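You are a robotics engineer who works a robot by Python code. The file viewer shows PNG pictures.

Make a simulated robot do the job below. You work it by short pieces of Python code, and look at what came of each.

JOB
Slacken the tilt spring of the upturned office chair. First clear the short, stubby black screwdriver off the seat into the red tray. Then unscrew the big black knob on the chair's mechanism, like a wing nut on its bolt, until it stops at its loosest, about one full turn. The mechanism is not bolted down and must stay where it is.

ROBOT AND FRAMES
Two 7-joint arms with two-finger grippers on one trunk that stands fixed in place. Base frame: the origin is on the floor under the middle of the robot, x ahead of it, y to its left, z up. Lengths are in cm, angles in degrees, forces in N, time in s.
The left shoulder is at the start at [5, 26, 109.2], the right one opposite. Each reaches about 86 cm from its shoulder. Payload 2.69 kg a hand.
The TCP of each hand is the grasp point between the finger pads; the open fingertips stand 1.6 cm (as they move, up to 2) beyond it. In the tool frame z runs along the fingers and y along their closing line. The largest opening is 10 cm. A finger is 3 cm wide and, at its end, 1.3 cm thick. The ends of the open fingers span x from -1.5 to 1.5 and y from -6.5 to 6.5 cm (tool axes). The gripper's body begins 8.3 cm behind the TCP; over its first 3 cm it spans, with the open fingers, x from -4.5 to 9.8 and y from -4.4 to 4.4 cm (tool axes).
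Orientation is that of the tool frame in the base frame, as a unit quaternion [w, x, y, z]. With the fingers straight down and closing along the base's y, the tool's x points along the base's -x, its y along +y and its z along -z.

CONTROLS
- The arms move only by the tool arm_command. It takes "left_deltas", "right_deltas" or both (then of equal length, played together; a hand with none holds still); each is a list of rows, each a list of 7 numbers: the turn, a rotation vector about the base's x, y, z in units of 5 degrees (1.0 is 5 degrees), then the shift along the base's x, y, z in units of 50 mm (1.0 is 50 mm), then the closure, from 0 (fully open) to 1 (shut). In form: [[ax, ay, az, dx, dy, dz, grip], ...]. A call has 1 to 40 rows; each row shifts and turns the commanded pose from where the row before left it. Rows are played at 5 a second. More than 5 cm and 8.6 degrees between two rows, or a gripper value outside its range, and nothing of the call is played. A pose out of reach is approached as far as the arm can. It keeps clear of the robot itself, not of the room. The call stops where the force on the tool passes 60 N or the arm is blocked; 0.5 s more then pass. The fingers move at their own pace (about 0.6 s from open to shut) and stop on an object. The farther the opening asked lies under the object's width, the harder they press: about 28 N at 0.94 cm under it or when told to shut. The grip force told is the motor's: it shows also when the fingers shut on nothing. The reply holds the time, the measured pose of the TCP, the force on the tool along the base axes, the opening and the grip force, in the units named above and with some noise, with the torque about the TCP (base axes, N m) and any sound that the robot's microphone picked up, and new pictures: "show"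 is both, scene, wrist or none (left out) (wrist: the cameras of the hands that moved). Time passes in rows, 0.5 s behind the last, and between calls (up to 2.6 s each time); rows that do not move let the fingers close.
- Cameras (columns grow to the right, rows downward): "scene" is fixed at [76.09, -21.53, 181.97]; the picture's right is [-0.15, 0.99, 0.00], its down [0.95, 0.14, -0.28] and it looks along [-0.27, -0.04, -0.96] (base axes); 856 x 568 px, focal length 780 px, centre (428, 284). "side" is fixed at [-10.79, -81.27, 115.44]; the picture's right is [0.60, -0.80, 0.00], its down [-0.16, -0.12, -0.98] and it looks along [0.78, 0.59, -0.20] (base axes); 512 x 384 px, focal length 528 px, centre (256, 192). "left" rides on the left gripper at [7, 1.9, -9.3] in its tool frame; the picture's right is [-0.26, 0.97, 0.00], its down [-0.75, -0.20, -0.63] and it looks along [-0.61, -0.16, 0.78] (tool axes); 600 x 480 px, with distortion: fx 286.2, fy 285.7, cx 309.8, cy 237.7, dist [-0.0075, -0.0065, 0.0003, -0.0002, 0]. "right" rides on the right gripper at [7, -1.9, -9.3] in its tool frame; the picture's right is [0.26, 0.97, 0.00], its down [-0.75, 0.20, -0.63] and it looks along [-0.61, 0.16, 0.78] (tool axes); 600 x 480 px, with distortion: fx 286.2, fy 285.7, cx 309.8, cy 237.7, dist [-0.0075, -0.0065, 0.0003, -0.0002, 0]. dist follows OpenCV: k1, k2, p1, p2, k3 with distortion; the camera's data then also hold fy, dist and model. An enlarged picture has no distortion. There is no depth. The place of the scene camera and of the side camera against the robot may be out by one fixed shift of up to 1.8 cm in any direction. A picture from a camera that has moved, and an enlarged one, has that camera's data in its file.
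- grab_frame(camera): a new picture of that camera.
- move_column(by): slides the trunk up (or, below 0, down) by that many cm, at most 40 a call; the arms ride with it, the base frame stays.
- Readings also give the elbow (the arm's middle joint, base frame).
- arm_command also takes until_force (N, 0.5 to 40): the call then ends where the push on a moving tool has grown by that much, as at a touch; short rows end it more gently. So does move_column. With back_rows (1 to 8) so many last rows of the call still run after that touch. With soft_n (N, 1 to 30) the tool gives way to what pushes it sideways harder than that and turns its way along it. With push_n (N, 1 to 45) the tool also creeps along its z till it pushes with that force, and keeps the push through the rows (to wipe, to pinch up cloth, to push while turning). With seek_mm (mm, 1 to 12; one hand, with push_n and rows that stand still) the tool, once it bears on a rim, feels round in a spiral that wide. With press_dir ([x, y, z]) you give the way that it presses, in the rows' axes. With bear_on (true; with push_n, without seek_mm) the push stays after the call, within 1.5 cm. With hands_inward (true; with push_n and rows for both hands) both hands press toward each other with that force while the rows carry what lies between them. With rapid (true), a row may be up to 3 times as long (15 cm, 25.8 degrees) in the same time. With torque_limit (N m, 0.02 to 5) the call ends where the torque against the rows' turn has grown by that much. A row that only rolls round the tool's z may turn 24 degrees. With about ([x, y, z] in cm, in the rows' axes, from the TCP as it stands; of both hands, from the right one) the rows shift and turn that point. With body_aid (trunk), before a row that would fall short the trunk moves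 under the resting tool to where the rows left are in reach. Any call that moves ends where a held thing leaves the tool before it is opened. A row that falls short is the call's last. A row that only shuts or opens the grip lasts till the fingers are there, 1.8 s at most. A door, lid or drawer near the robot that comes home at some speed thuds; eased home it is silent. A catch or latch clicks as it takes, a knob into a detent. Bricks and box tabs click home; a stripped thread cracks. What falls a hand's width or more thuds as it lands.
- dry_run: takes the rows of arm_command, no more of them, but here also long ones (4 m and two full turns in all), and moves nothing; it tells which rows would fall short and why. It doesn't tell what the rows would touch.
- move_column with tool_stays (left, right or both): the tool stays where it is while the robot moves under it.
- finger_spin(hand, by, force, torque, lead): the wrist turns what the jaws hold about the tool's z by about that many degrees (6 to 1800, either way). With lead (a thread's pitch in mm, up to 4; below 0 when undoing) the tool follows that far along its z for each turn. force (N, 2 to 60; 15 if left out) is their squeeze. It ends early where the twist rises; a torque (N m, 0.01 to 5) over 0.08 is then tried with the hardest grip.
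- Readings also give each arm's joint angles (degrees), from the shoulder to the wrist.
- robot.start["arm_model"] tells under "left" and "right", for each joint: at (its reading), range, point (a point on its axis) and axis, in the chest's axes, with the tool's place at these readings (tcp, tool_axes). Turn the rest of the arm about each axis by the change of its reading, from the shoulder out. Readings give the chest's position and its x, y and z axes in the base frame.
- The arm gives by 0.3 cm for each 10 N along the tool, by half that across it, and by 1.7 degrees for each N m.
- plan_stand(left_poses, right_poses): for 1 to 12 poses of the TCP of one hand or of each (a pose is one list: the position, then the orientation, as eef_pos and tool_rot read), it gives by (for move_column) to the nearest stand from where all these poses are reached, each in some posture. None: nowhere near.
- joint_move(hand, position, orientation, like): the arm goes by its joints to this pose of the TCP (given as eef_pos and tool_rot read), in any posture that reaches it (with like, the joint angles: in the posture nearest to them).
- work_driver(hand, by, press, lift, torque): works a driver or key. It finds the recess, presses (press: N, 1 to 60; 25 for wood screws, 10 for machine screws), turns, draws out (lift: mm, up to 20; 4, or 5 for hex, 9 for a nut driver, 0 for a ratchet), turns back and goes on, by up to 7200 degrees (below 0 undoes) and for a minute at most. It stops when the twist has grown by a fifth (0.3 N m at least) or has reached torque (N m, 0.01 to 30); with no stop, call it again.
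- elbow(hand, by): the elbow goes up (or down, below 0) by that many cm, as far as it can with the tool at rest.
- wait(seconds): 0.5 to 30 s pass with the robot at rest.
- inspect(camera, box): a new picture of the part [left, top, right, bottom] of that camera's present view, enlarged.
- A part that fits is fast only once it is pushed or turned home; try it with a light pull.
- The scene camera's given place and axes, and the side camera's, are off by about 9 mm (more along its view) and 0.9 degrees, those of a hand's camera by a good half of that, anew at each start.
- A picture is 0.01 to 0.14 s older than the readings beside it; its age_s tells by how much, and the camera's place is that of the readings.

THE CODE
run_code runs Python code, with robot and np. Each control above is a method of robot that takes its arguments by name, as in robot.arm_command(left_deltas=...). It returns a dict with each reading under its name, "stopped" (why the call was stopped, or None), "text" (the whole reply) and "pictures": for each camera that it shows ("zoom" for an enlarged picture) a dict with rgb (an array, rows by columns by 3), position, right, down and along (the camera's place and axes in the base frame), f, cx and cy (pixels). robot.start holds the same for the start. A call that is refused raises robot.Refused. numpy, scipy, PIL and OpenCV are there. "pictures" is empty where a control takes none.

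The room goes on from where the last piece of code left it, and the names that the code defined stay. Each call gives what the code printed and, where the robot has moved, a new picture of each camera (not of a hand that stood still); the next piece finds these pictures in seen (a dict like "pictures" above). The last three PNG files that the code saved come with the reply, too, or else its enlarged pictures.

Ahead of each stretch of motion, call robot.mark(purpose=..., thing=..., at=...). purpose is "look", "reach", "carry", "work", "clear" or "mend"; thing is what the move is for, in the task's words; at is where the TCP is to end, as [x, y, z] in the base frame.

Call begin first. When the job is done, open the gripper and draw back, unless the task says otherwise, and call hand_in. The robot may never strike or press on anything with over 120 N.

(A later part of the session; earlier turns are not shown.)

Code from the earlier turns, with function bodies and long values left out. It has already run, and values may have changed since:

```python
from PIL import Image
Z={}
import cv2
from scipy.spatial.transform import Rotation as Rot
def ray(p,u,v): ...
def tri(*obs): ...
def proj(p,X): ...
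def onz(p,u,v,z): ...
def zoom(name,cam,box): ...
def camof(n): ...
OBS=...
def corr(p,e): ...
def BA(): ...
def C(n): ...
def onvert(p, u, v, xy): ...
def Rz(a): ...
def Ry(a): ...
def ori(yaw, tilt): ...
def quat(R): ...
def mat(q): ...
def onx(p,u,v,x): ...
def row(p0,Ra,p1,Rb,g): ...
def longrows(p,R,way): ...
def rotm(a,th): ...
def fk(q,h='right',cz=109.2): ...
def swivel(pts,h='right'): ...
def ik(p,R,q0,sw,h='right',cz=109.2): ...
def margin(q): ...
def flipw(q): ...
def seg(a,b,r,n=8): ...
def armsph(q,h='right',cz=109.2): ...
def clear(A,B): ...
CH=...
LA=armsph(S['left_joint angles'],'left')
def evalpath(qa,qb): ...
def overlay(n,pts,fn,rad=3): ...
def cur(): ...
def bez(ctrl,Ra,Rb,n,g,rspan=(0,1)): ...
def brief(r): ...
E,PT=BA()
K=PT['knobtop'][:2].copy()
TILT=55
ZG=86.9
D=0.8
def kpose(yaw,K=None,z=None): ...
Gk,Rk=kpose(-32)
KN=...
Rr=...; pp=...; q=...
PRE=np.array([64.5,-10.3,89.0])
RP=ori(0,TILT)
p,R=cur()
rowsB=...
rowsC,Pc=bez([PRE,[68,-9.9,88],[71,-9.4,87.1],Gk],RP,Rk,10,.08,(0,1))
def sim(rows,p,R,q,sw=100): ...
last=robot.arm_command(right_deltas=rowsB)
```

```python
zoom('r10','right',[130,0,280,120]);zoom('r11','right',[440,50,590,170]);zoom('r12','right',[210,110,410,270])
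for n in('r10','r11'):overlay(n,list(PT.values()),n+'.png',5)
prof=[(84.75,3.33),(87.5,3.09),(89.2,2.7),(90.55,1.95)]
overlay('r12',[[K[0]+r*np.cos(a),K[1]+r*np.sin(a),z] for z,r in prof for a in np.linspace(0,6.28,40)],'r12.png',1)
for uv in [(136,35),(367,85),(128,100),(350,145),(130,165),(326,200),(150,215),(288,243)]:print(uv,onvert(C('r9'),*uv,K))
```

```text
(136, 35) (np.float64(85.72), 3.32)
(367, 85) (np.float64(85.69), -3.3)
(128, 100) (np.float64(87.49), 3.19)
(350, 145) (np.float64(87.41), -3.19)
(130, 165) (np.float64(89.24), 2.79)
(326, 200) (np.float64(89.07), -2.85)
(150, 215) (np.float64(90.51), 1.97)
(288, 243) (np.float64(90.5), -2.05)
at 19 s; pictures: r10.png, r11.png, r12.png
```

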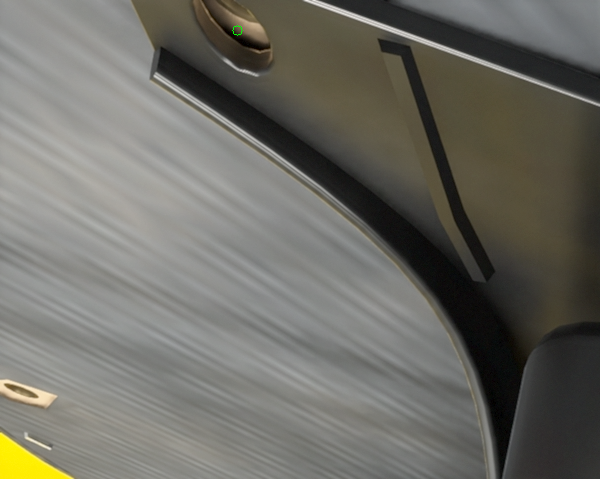

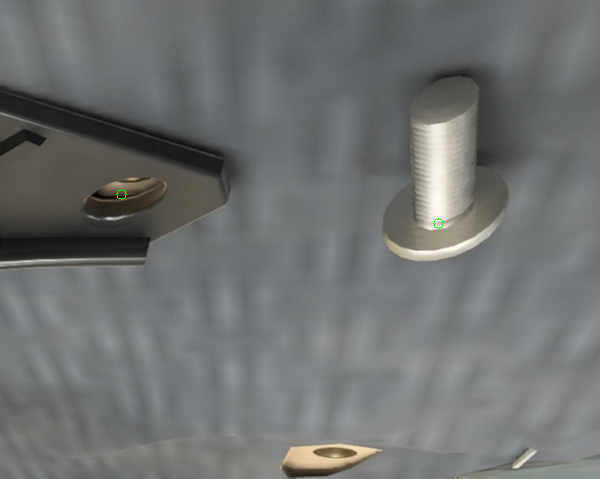

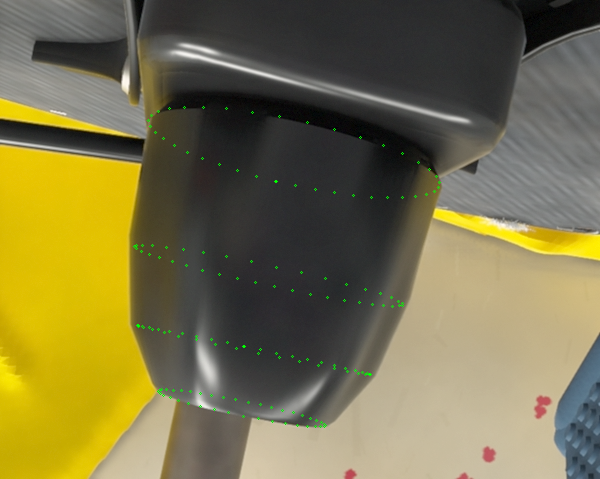

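```python
Gk,Rk=kpose(-30);p,R=cur()
rowsC,Pc=bez([p,[68,-9.9,88],[71,-9.4,87.1],Gk],R,Rk,10,.08,(0,1))
last=robot.arm_command(right_deltas=rowsC);brief(last);print(Gk)
p,R=cur();print('err',(p-Gk).round(2),Rot.from_matrix(R@Rk.T).as_rotvec(degrees=True).round(2))
if np.linalg.norm(p-Gk)<.4 and not last['stopped']:
    last=robot.arm_command(right_deltas=[row(p,R,Gk,Rk,.27),[0,0,0,0,0,0,.42],[0,0,0,0,0,0,.42]]);brief(last)
zoom('s14','scene',[450,420,590,530]);zoom('d12','side',[170,175,280,258]);
```

```text
stopped: None
t: 21.6
right_eef_pos: [72.91, -10.44, 86.89]
right_tool_rot: [0.446, 0.229, 0.857, -0.121]
right_ft_force: [-0.4, -0.2, -0.1]
right_torque: [0.05, -0.02, -0.05]
right_gripper_width: 9.26
right_grip_force: 0.1
right_joint angles: [81.9, 3.3, -96.6, 55.2, 31.2, -78.1, 94.2]
right_elbow: [37.68, -25.97, 104.34]
right joints allow a turn about the tool's z of: [120.0, -280.0]
trunk travel left (down, up): [-15.2, 17.1]
chest position: [0.12, -0.08, 109.38]
[ 73.00451526 -10.36822604  86.9       ]
err [-0.09 -0.07 -0.01] [-0.17  0.06 -0.01]
stopped: None
t: 22.5
right_eef_pos: [73.13, -10.43, 86.78]
right_tool_rot: [0.446, 0.229, 0.857, -0.121]
right_ft_force: [-0.1, -0.1, -0.2]
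right_mean force: [0.49, -0.04, -0.03]
right_torque: [-0.02, 0.01, 0.01]
right_gripper_width: 6.72
right_grip_force: 24.9
right_joint angles: [81.9, 3.0, -96.5, 54.7, 31.2, -77.9, 94.1]
right_elbow: [37.53, -25.5, 104.33]
right joints allow a turn about the tool's z of: [120.0, -280.0]
trunk travel left (down, up): [-15.2, 17.1]
chest position: [0.12, -0.09, 109.38]
at 23 s; pictures: scene, right, side, 095_zoom.png, 096_zoom.png
```

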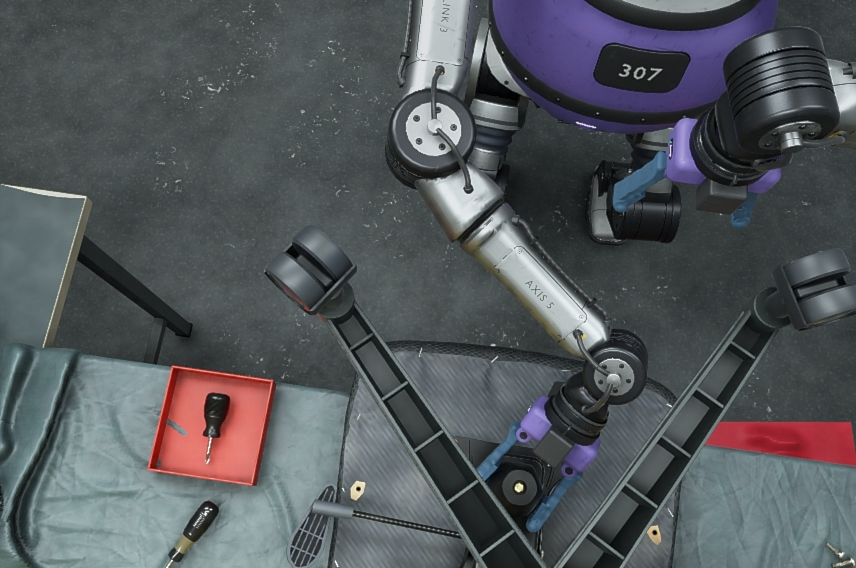

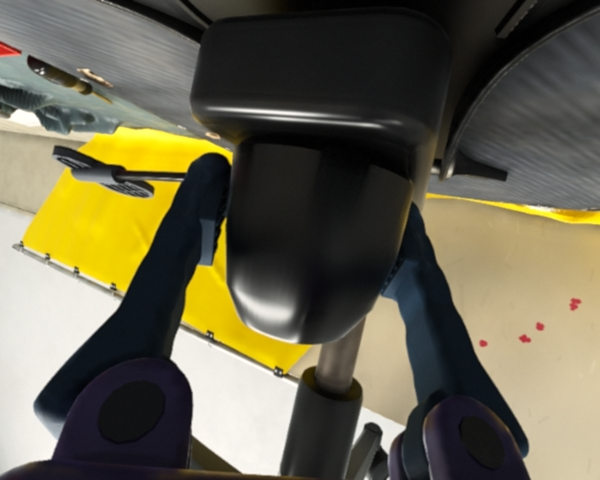

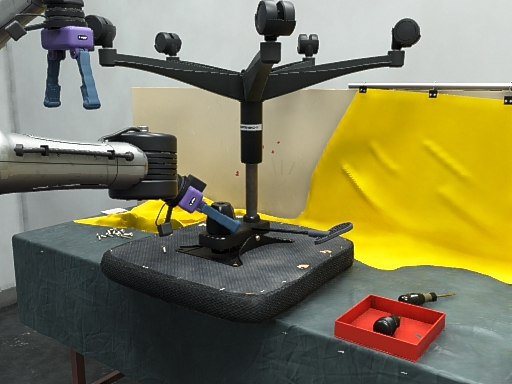

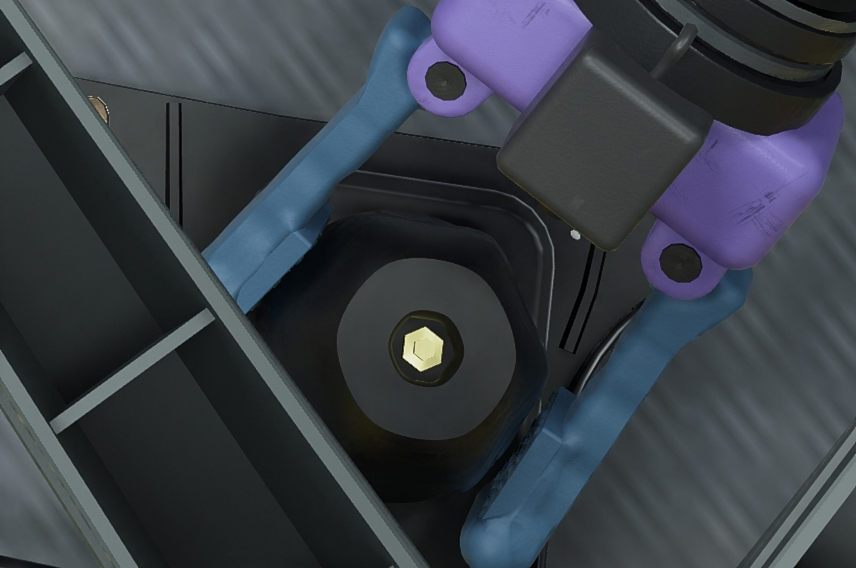

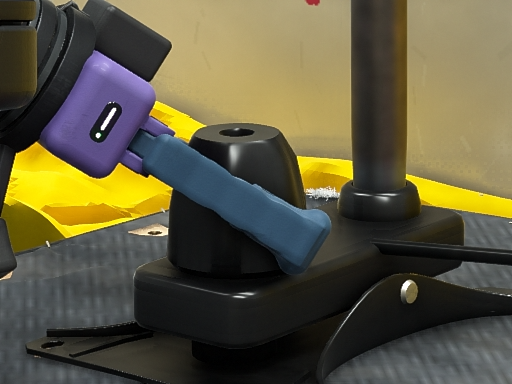

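```python
DD=0.88
def yawof():
    R=cur()[1];return float(np.degrees(np.arctan2(-R[0,1],R[1,1])))
def about():
    a=np.radians(yawof());return [float(-DD*np.cos(a)),float(-DD*np.sin(a)),0.]
def status():
    p,R=cur();F=np.array(last['right_ft_force']);M=np.array(last['right_torque'])
    print('t',last['t'],'stop',last['stopped'],'| yaw %.1f'%yawof(),'axis',(p+about()).round(2),'F',F,'M',M,'w',last['right_gripper_width'],last['right_grip_force'],[l for l in last['text'].split('\n') if 'sound' in l or 'heard' in l or 'mean' in l])
robot.mark(purpose='work',thing='big black knob',at=kpose(68)[0].round(1).tolist())
last=robot.arm_command(right_deltas=[[0,0,d/5,0,0,0,.42] for d in (1.5,2.5,3,3,2)],about=about(),torque_limit=0.9,until_force=12);brief(last);status()
zoom('s15','scene',[450,420,590,530]);zoom('d13','side',[170,175,280,258]);
```

```text
stopped: None
t: 23.9
right_eef_pos: [73.04, -10.23, 86.89]
right_tool_rot: [0.456, 0.143, 0.875, -0.076]
right_ft_force: [1.0, -1.1, 0.0]
right_torque: [0.05, -0.01, -0.19]
right_gripper_width: 6.72
right_grip_force: 25.1
right_joint angles: [82.1, 9.6, -96.7, 64.0, 29.9, -70.7, 89.4]
right_elbow: [37.66, -29.64, 104.64]
right joints allow a turn about the tool's z of: [130.0, -280.0]
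trunk travel left (down, up): [-15.2, 17.1]
chest position: [0.14, -0.1, 109.38]
t 23.9 stop None | yaw -18.6 axis [72.21 -9.95 86.89] F [ 1.  -1.1  0. ] M [ 0.05 -0.01 -0.19] w 6.72 25.1 []
at 24 s; pictures: scene, right, side, 099_zoom.png, 100_zoom.png
```

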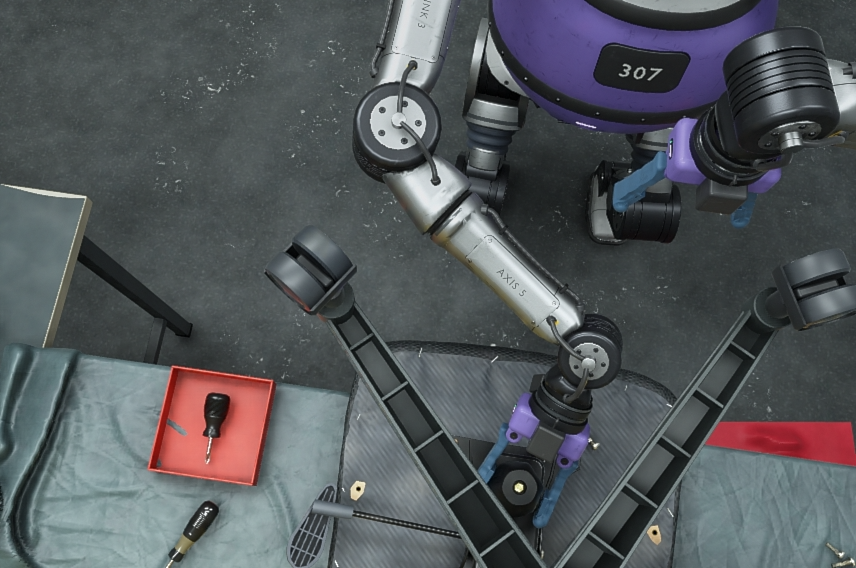

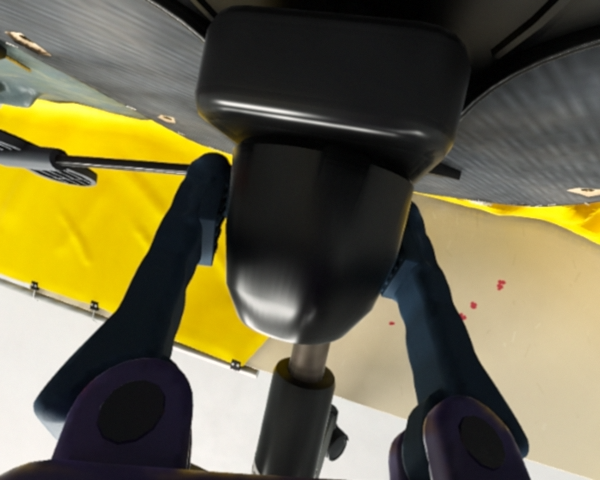

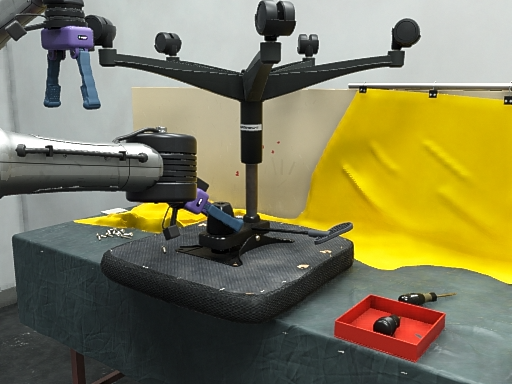

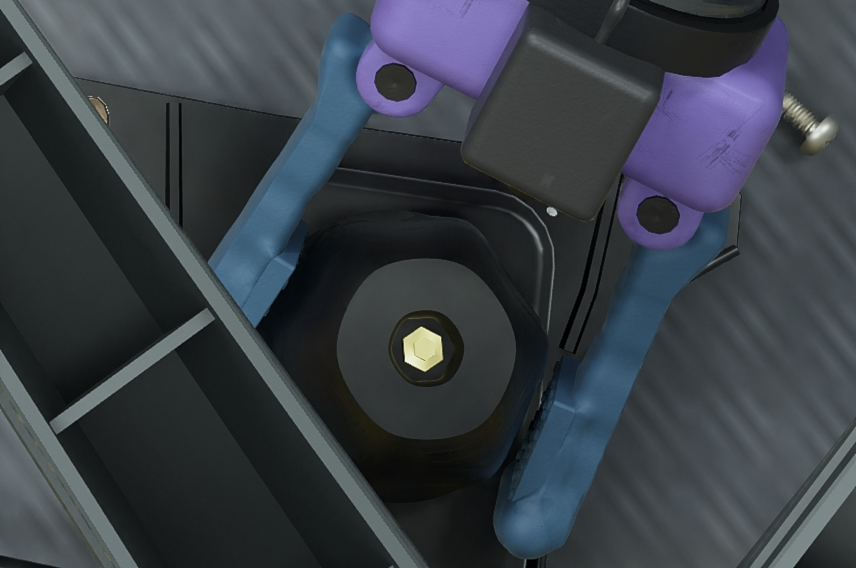

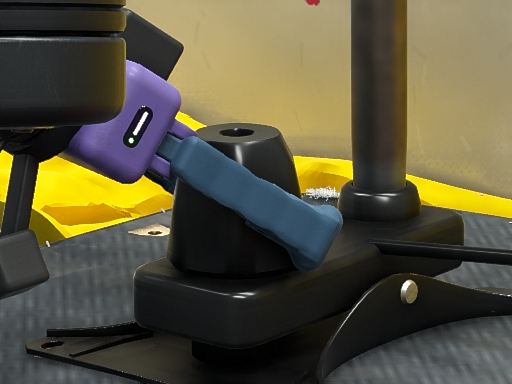

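```python
def prof_rows(total,vmax,g,ramp=3):
    n=max(int(np.ceil(abs(total)/vmax))+ramp,2)
    w=np.minimum(np.minimum(np.arange(1,n+1),np.arange(n,0,-1))/(ramp+1),1);w=w/w.sum()*total
    return [[0,0,float(d/5),0,0,0,g] for d in w]
DD=0.82
rows=prof_rows(68+18,5,.42)
print(len(rows),robot.dry_run(right_deltas=longrows(*cur(),[(*kpose(y),.42) for y in (0,20,40,60,68)]))['text'])
last=robot.arm_command(right_deltas=rows,about=about(),torque_limit=0.5,until_force=12);brief(last);status()
zoom('s16','scene',[450,420,590,530]);zoom('d14','side',[170,175,280,258]);
```

```text
21 every row is in reach
stopped: None
t: 28.4
right_eef_pos: [72.62, -9.29, 86.91]
right_tool_rot: [0.387, -0.492, 0.736, 0.258]
right_ft_force: [-2.5, -3.9, -0.2]
right_torque: [-0.02, -0.14, -0.23]
right_gripper_width: 6.72
right_grip_force: 25.1
right_joint angles: [75.3, 19.0, -76.9, 41.6, 123.7, -51.5, -65.9]
right_elbow: [35.73, -34.79, 101.84]
right joints allow a turn about the tool's z of: [250.0, -110.0]
trunk travel left (down, up): [-15.2, 17.1]
chest position: [-0.07, -0.0, 109.54]
t 28.4 stop None | yaw 67.5 axis [ 72.31 -10.05  86.91] F [-2.5 -3.9 -0.2] M [-0.02 -0.14 -0.23] w 6.72 25.1 []
at 28 s; pictures: scene, right, side, 104_zoom.png, 105_zoom.png
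```

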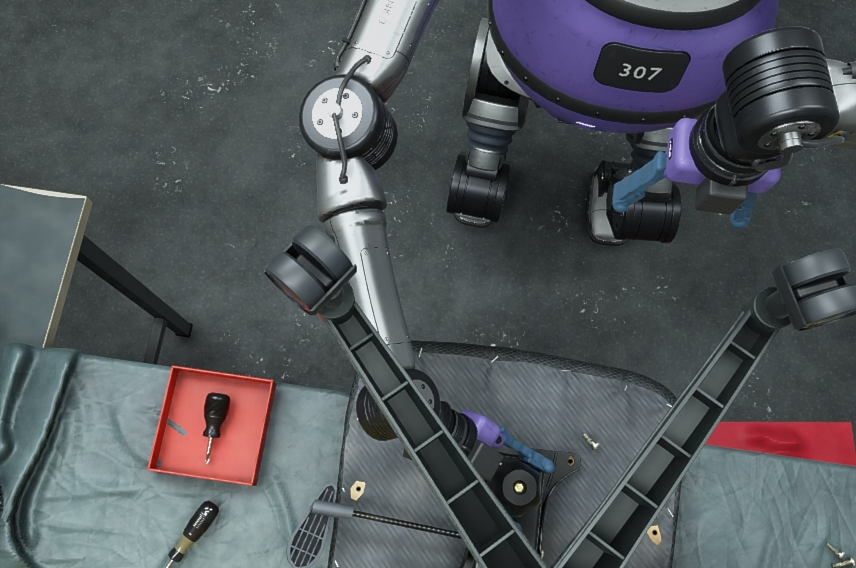

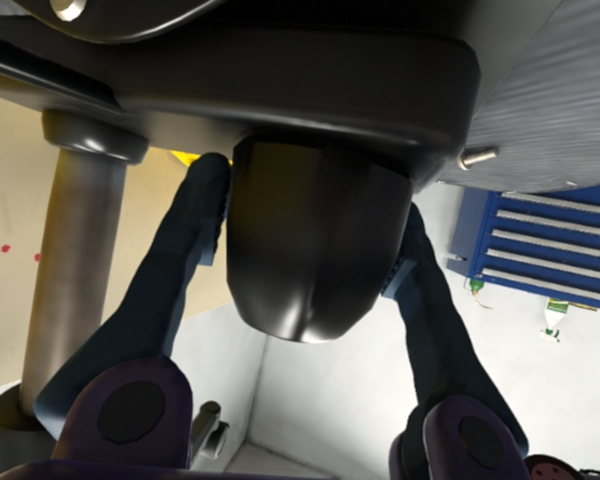

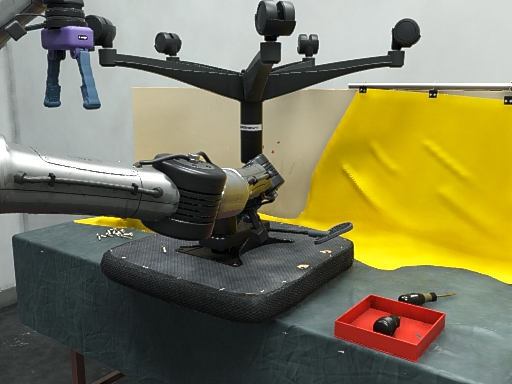

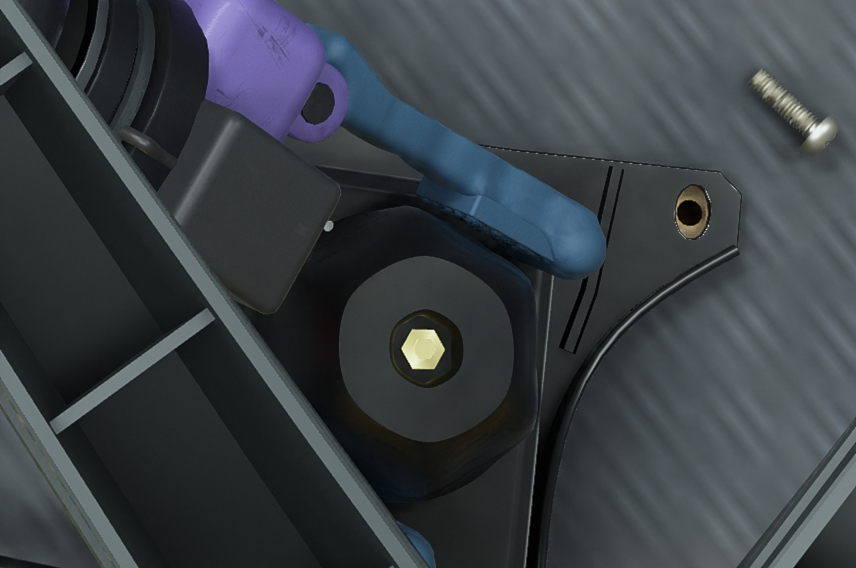

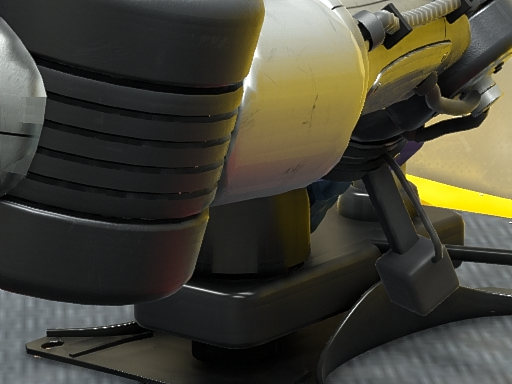

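```python
total=97.5;DD=0.8
def regrip(back):
    global last
    rows=[[0,0,0,0,0,0,.16]]+prof_rows(-back,8.3,.16,2)+[[0,0,0,0,0,0,.42]]
    last=robot.arm_command(right_deltas=rows,about=about());status()
def stroke(by,v=5,tl=.6):
    global last,total
    y0=yawof()
    last=robot.arm_command(right_deltas=prof_rows(by,v,.42),about=about(),torque_limit=tl,until_force=12);status()
    total+=yawof()-y0;print('total',round(total,1))
robot.mark(purpose='work',thing='big black knob',at=kpose(68)[0].round(1).tolist())
regrip(98)
A_=robot.grab_frame(camera='right')['pictures']['right']['rgb']
if np.linalg.norm(last['right_ft_force'])<7 and last['right_grip_force']>15 and not last['stopped']:
    stroke(98)
B_=robot.grab_frame(camera='right')['pictures']['right']['rgb']
def pair(A_,B_):
    im=np.hstack([A_[110:370,190:450],B_[110:370,190:450]]);Image.fromarray(cv2.resize((255*(im/255.)**.55).astype(np.uint8),None,fx=2,fy=2)).save('pair.png')
pair(A_,B_)
Image.fromarray(zoom('s17','scene',[450,420,590,530])['rgb']).save('top.png')
```

```text
t 33.8 stop None | yaw -29.9 axis [72.2  -9.88 86.93] F [-0.7  1.6 -1. ] M [0.07 0.01 0.09] w 6.65 22.4 []
t 38.7 stop None | yaw 67.6 axis [ 72.35 -10.19  86.89] F [-3.9 -3.1  1.5] M [ 0.03 -0.02 -0.18] w 6.65 22.0 []
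total 194.9
at 39 s; pictures: scene, side, pair.png, top.png
```

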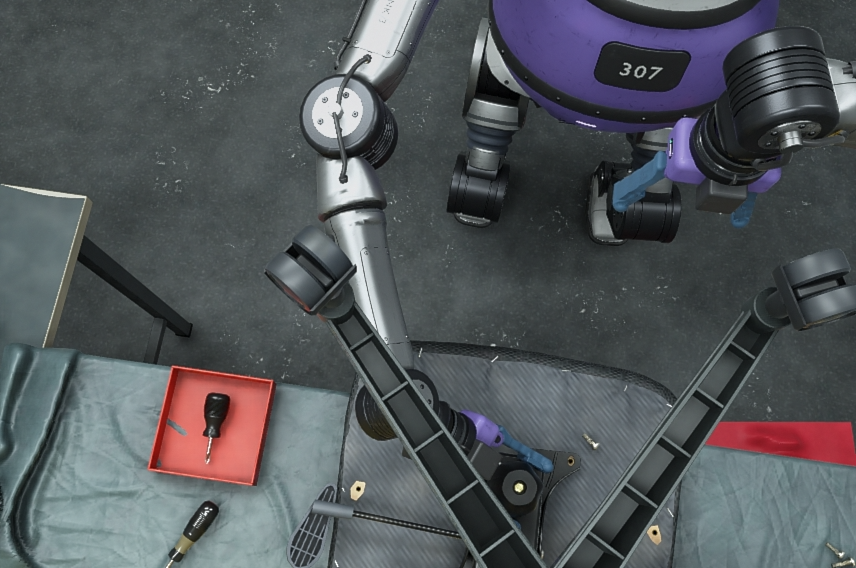

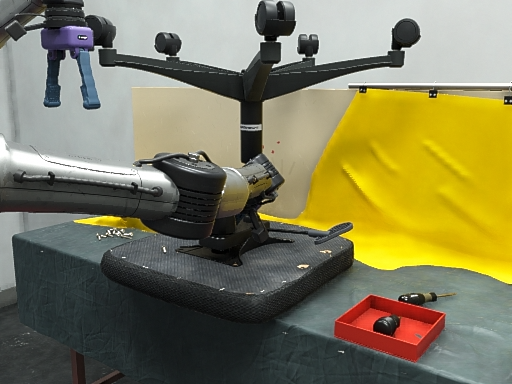

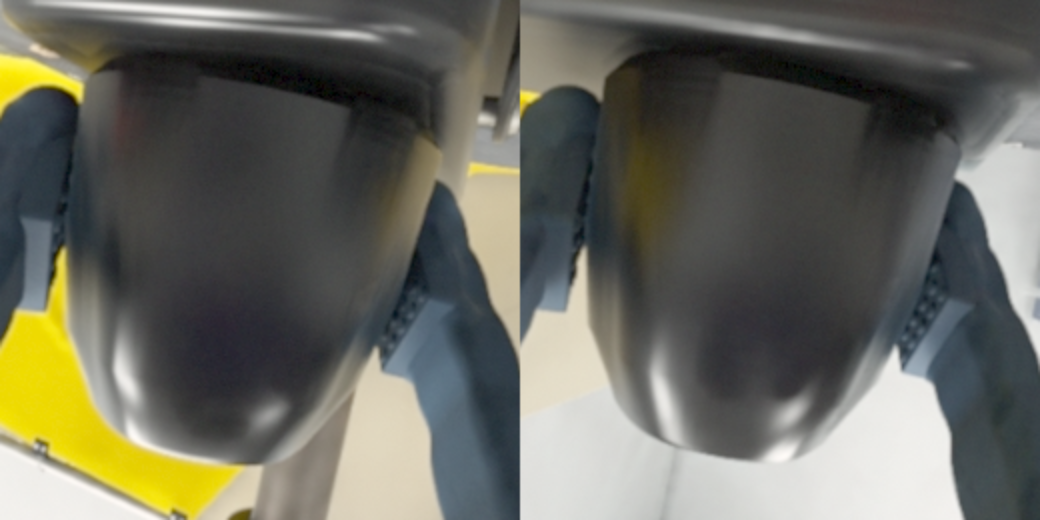

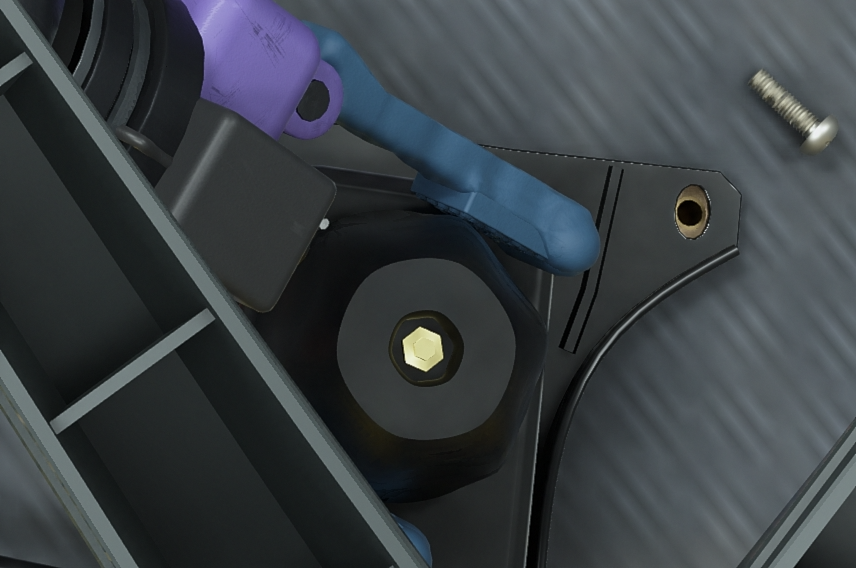

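```python
def regrip(back):
    global last
    p,R=cur();err=np.r_[K,ZG]-(p+about());err[2]=0
    mid=prof_rows(-back,8.3,.16,2)
    for rw in mid:rw[3:6]=[float(x) for x in .6*err/5/len(mid)]
    last=robot.arm_command(right_deltas=[[0,0,0,0,0,0,.16]]+mid+[[0,0,0,0,0,0,.42]],about=about());status()
DD=0.76
robot.mark(purpose='work',thing='big black knob',at=kpose(68)[0].round(1).tolist())
regrip(98)
A_=robot.grab_frame(camera='right')['pictures']['right']['rgb']
if np.linalg.norm(last['right_ft_force'])<7 and last['right_grip_force']>15 and not last['stopped']:
    stroke(98,4.5,.55)
B_=robot.grab_frame(camera='right')['pictures']['right']['rgb']
pair(A_,B_)
Image.fromarray(zoom('s18','scene',[450,420,590,530])['rgb']).save('top.png')
```

```text
t 43.5 stop None | yaw -29.9 axis [72.19 -9.99 86.84] F [-3.1 -3.7  1.2] M [-0.03 -0.01  0.04] w 6.54 18.3 []
t 48.9 stop None | yaw 67.5 axis [ 72.26 -10.23  86.86] F [-3.3 -6.6  1.7] M [ 0.05 -0.07 -0.15] w 6.54 17.0 []
total 292.3
at 49 s; pictures: scene, side, pair.png, top.png
```

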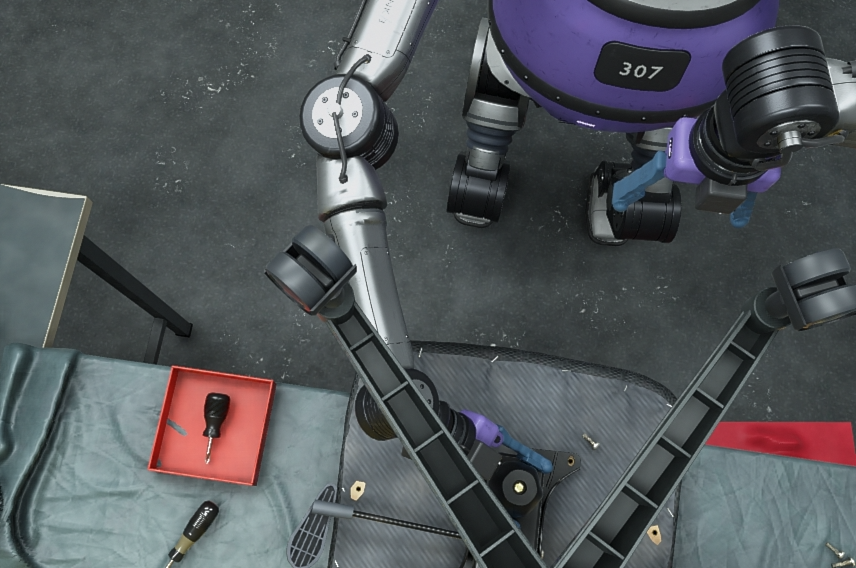

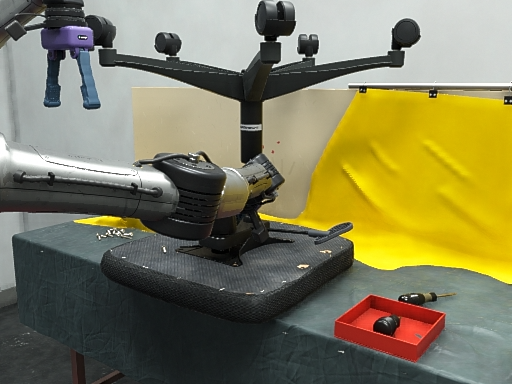

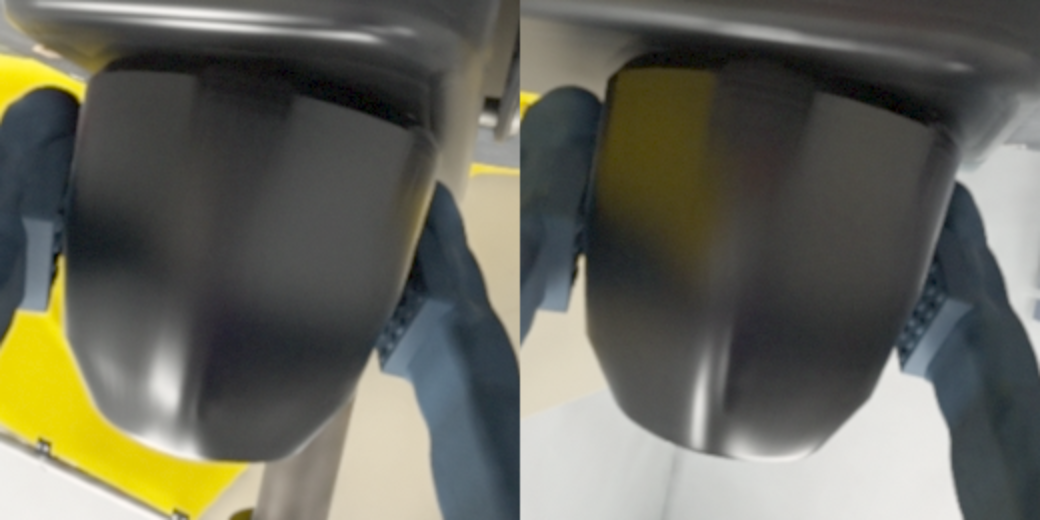

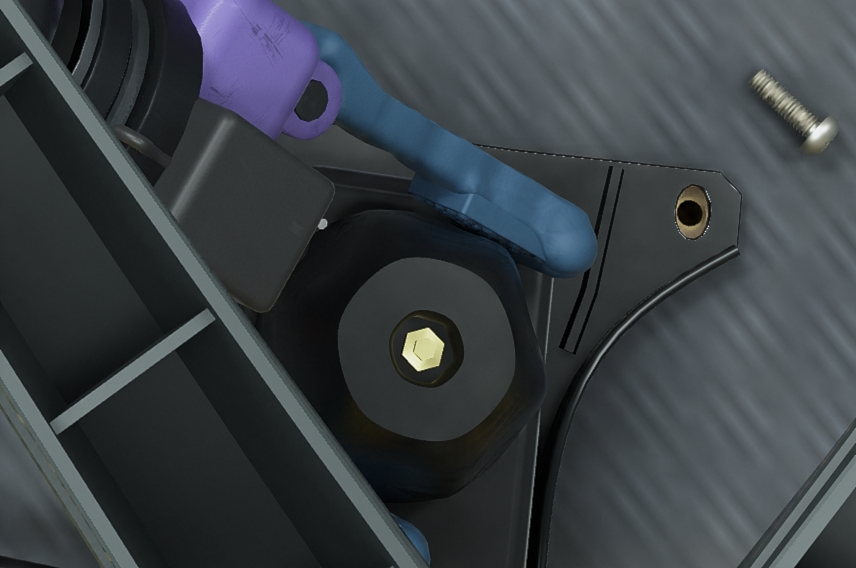

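```python
def regrip(back):
    global last
    err=np.array(last['right_ft_force'])*0.01;err[2]=0
    mid=prof_rows(-back,8.3,.16,2)
    for rw in mid:rw[3:6]=[float(x) for x in err/5/len(mid)]
    last=robot.arm_command(right_deltas=[[0,0,0,0,0,0,.16]]+mid+[[0,0,0,0,0,0,.42]],about=about());status()
robot.mark(purpose='work',thing='big black knob',at=kpose(40)[0].round(1).tolist())
regrip(98)
A_=robot.grab_frame(camera='right')['pictures']['right']['rgb']
if np.linalg.norm(last['right_ft_force'])<8 and last['right_grip_force']>14 and not last['stopped']:
    steps=[1.5,2.5]+[3]*13+[2.7,2.4,2.1,1.8,1.6]+[1.4]*20;print(sum(steps))
    y0=yawof()
    last=robot.arm_command(right_deltas=[[0,0,d/5,0,0,0,.42] for d in steps],about=about(),torque_limit=.5,until_force=12);status()
    total+=yawof()-y0;print('total',total)
B_=robot.grab_frame(camera='right')['pictures']['right']['rgb']
pair(A_,B_)
Image.fromarray(zoom('s19','scene',[450,420,590,530])['rgb']).save('top.png');brief(last)
```

```text
t 53.4 stop None | yaw -30.0 axis [72.2  -9.88 86.97] F [-3.  -2.1 -0.1] M [-0.03  0.03  0.1 ] w 6.64 21.9 []
81.6
t 60.3 stop stopped in row 32 (right hand): the torque grew by the amount asked; the commanded pose is now the measured one | yaw 37.5 axis [ 72.28 -10.11  86.95] F [-3.7 -2.3  1.2] M [0.06 0.01 0.09] w 6.64 20.9 []
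total 359.76180044935757
stopped: stopped in row 32 (right hand): the torque grew by the amount asked; the commanded pose is now the measured one
t: 60.3
right_eef_pos: [72.88, -9.65, 86.95]
right_tool_rot: [0.437, -0.285, 0.84, 0.148]
right_ft_force: [-3.7, -2.3, 1.2]
right_torque: [0.06, 0.01, 0.09]
right_gripper_width: 6.64
right_grip_force: 20.9
right_joint angles: [88.7, 25.8, -108.8, 68.3, 84.2, -17.0, 14.1]
right_elbow: [35.47, -38.78, 108.26]
right joints allow a turn about the tool's z of: [170.0, -180.0]
trunk travel left (down, up): [-15.6, 16.6]
chest position: [0.02, -0.08, 109.79]
stopped in row 32 (right hand): the torque grew by the amount asked; the commanded pose is now the measured one
at 60 s; pictures: scene, right, side, pair.png, top.png
```

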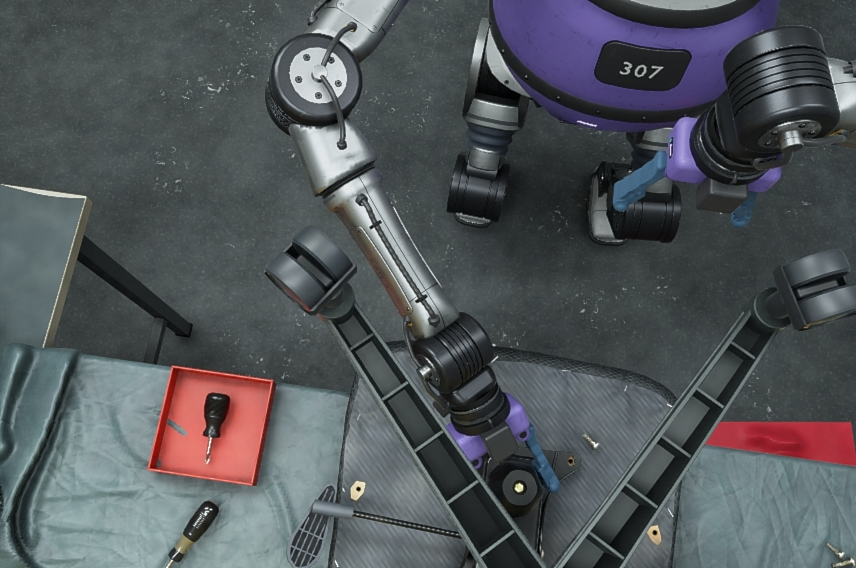

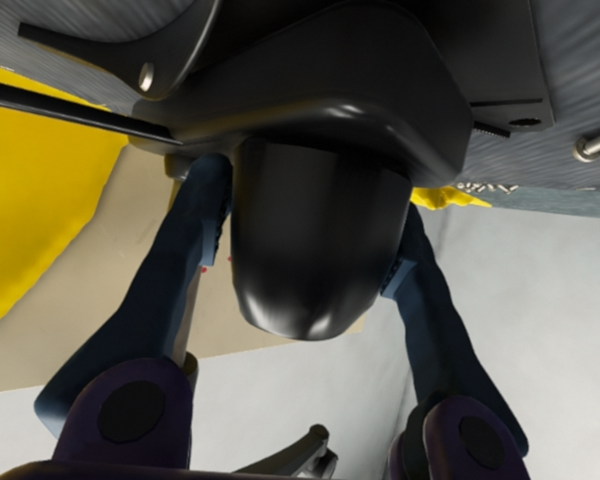

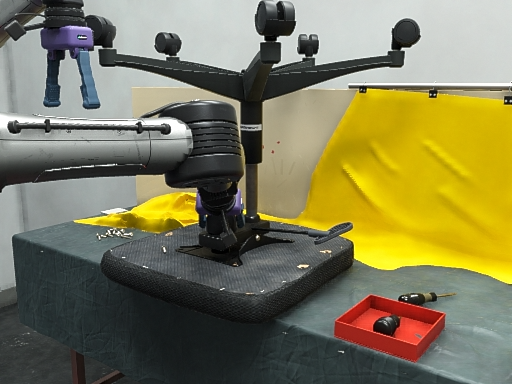

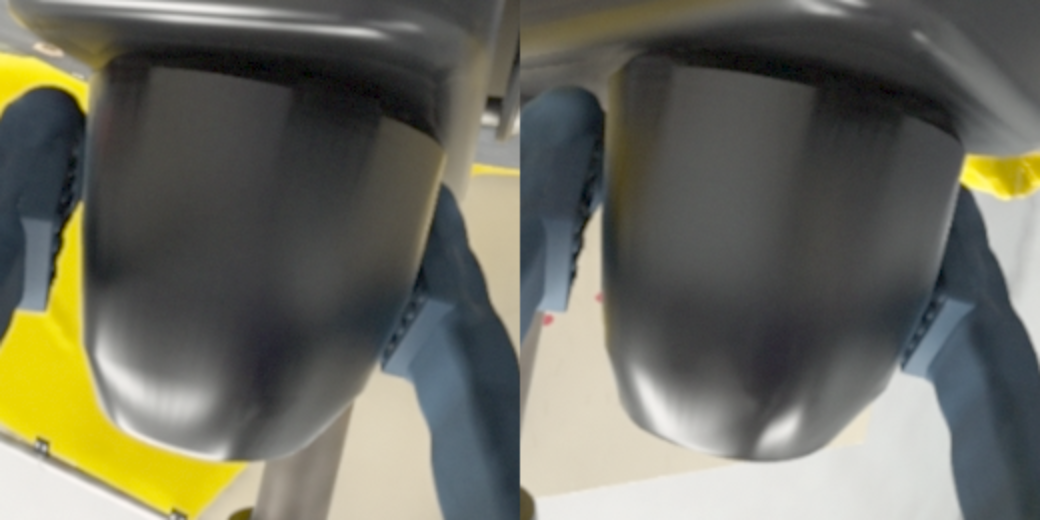

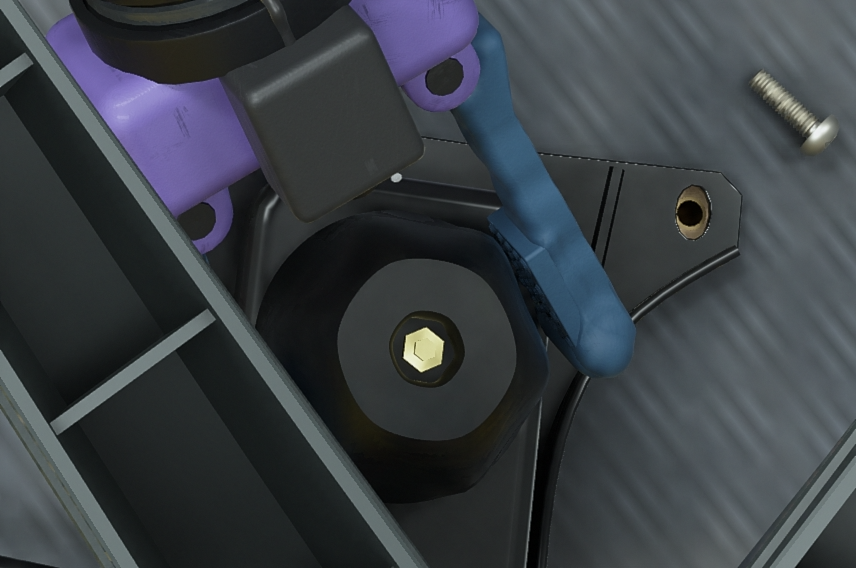

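```python
p,R=cur();END=np.array([55,-23.,93])
rows,Pp=bez([p,p+[-6,-4.6,1.5],END],R,R,12,lambda t:float(np.interp(t,[0,.3,.6],[.14,.14,0])))
rows=[[0,0,0,0,0,0,.14]]+rows
d=robot.dry_run(right_deltas=rows)['text'];print(d)
if d.startswith('every'):
    robot.mark(purpose='clear',thing='big black knob',at=END.tolist())
    last=robot.arm_command(right_deltas=rows);brief(last)
    a=zoom('s20','scene',[470,445,565,525]);b=zoom('s21','scene',[340,300,640,568])
    Image.fromarray(np.hstack([Z['s8']['rgb'][:,150:],a['rgb'][:,150:]])).save('cmp1.png')
    Image.fromarray((Z['s1']['rgb']//2+b['rgb']//2)).save('cmp2.png')
```

```text
every row is in reach
stopped: None
t: 64.1
right_eef_pos: [54.92, -22.95, 92.98]
right_tool_rot: [0.436, -0.286, 0.84, 0.149]
right_ft_force: [-0.5, -0.6, -0.4]
right_torque: [-0.03, 0.03, -0.01]
right_gripper_width: 10.0
right_grip_force: 0.0
right_joint angles: [98.5, 67.0, -109.2, 116.4, 65.7, -25.6, 26.8]
right_elbow: [19.63, -55.36, 111.51]
right joints allow a turn about the tool's z of: [150.0, -230.0]
trunk travel left (down, up): [-15.6, 16.6]
chest position: [0.03, 0.1, 109.68]
at 64 s; pictures: scene, right, side, cmp1.png, cmp2.png
```

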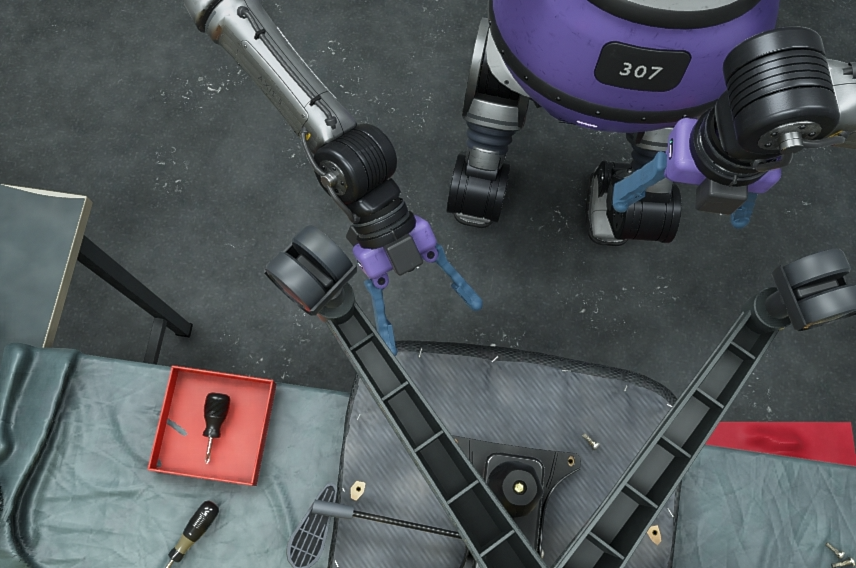

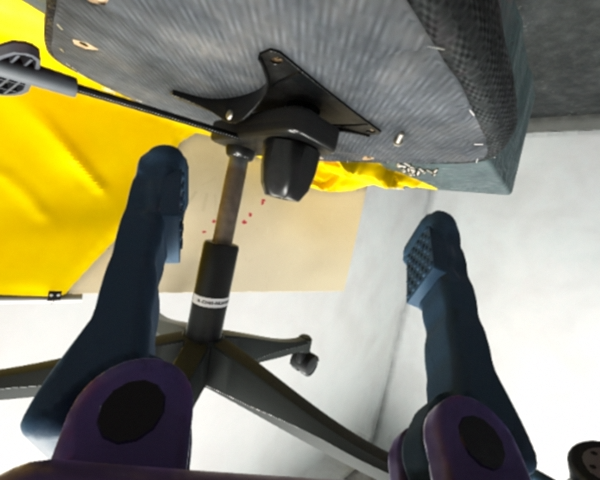

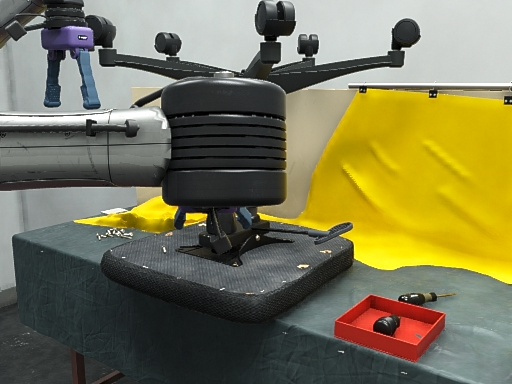

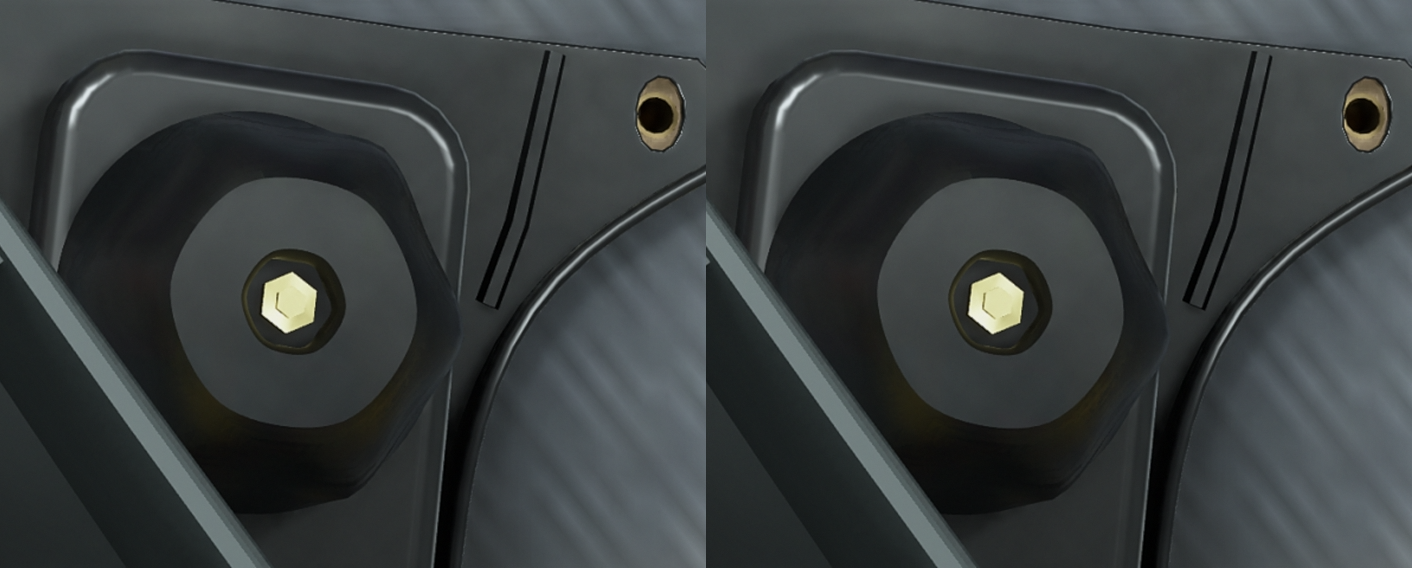

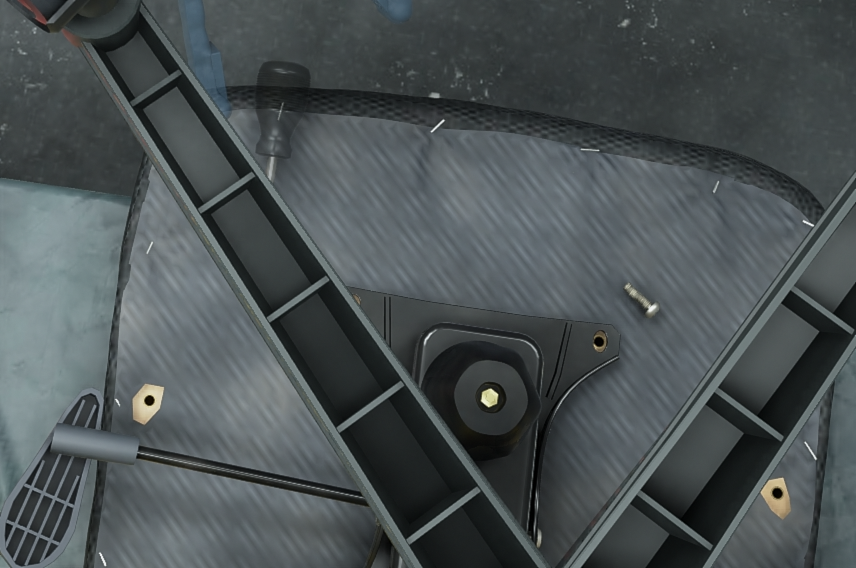

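Request:
hand_in()

```text
Handed in.
```

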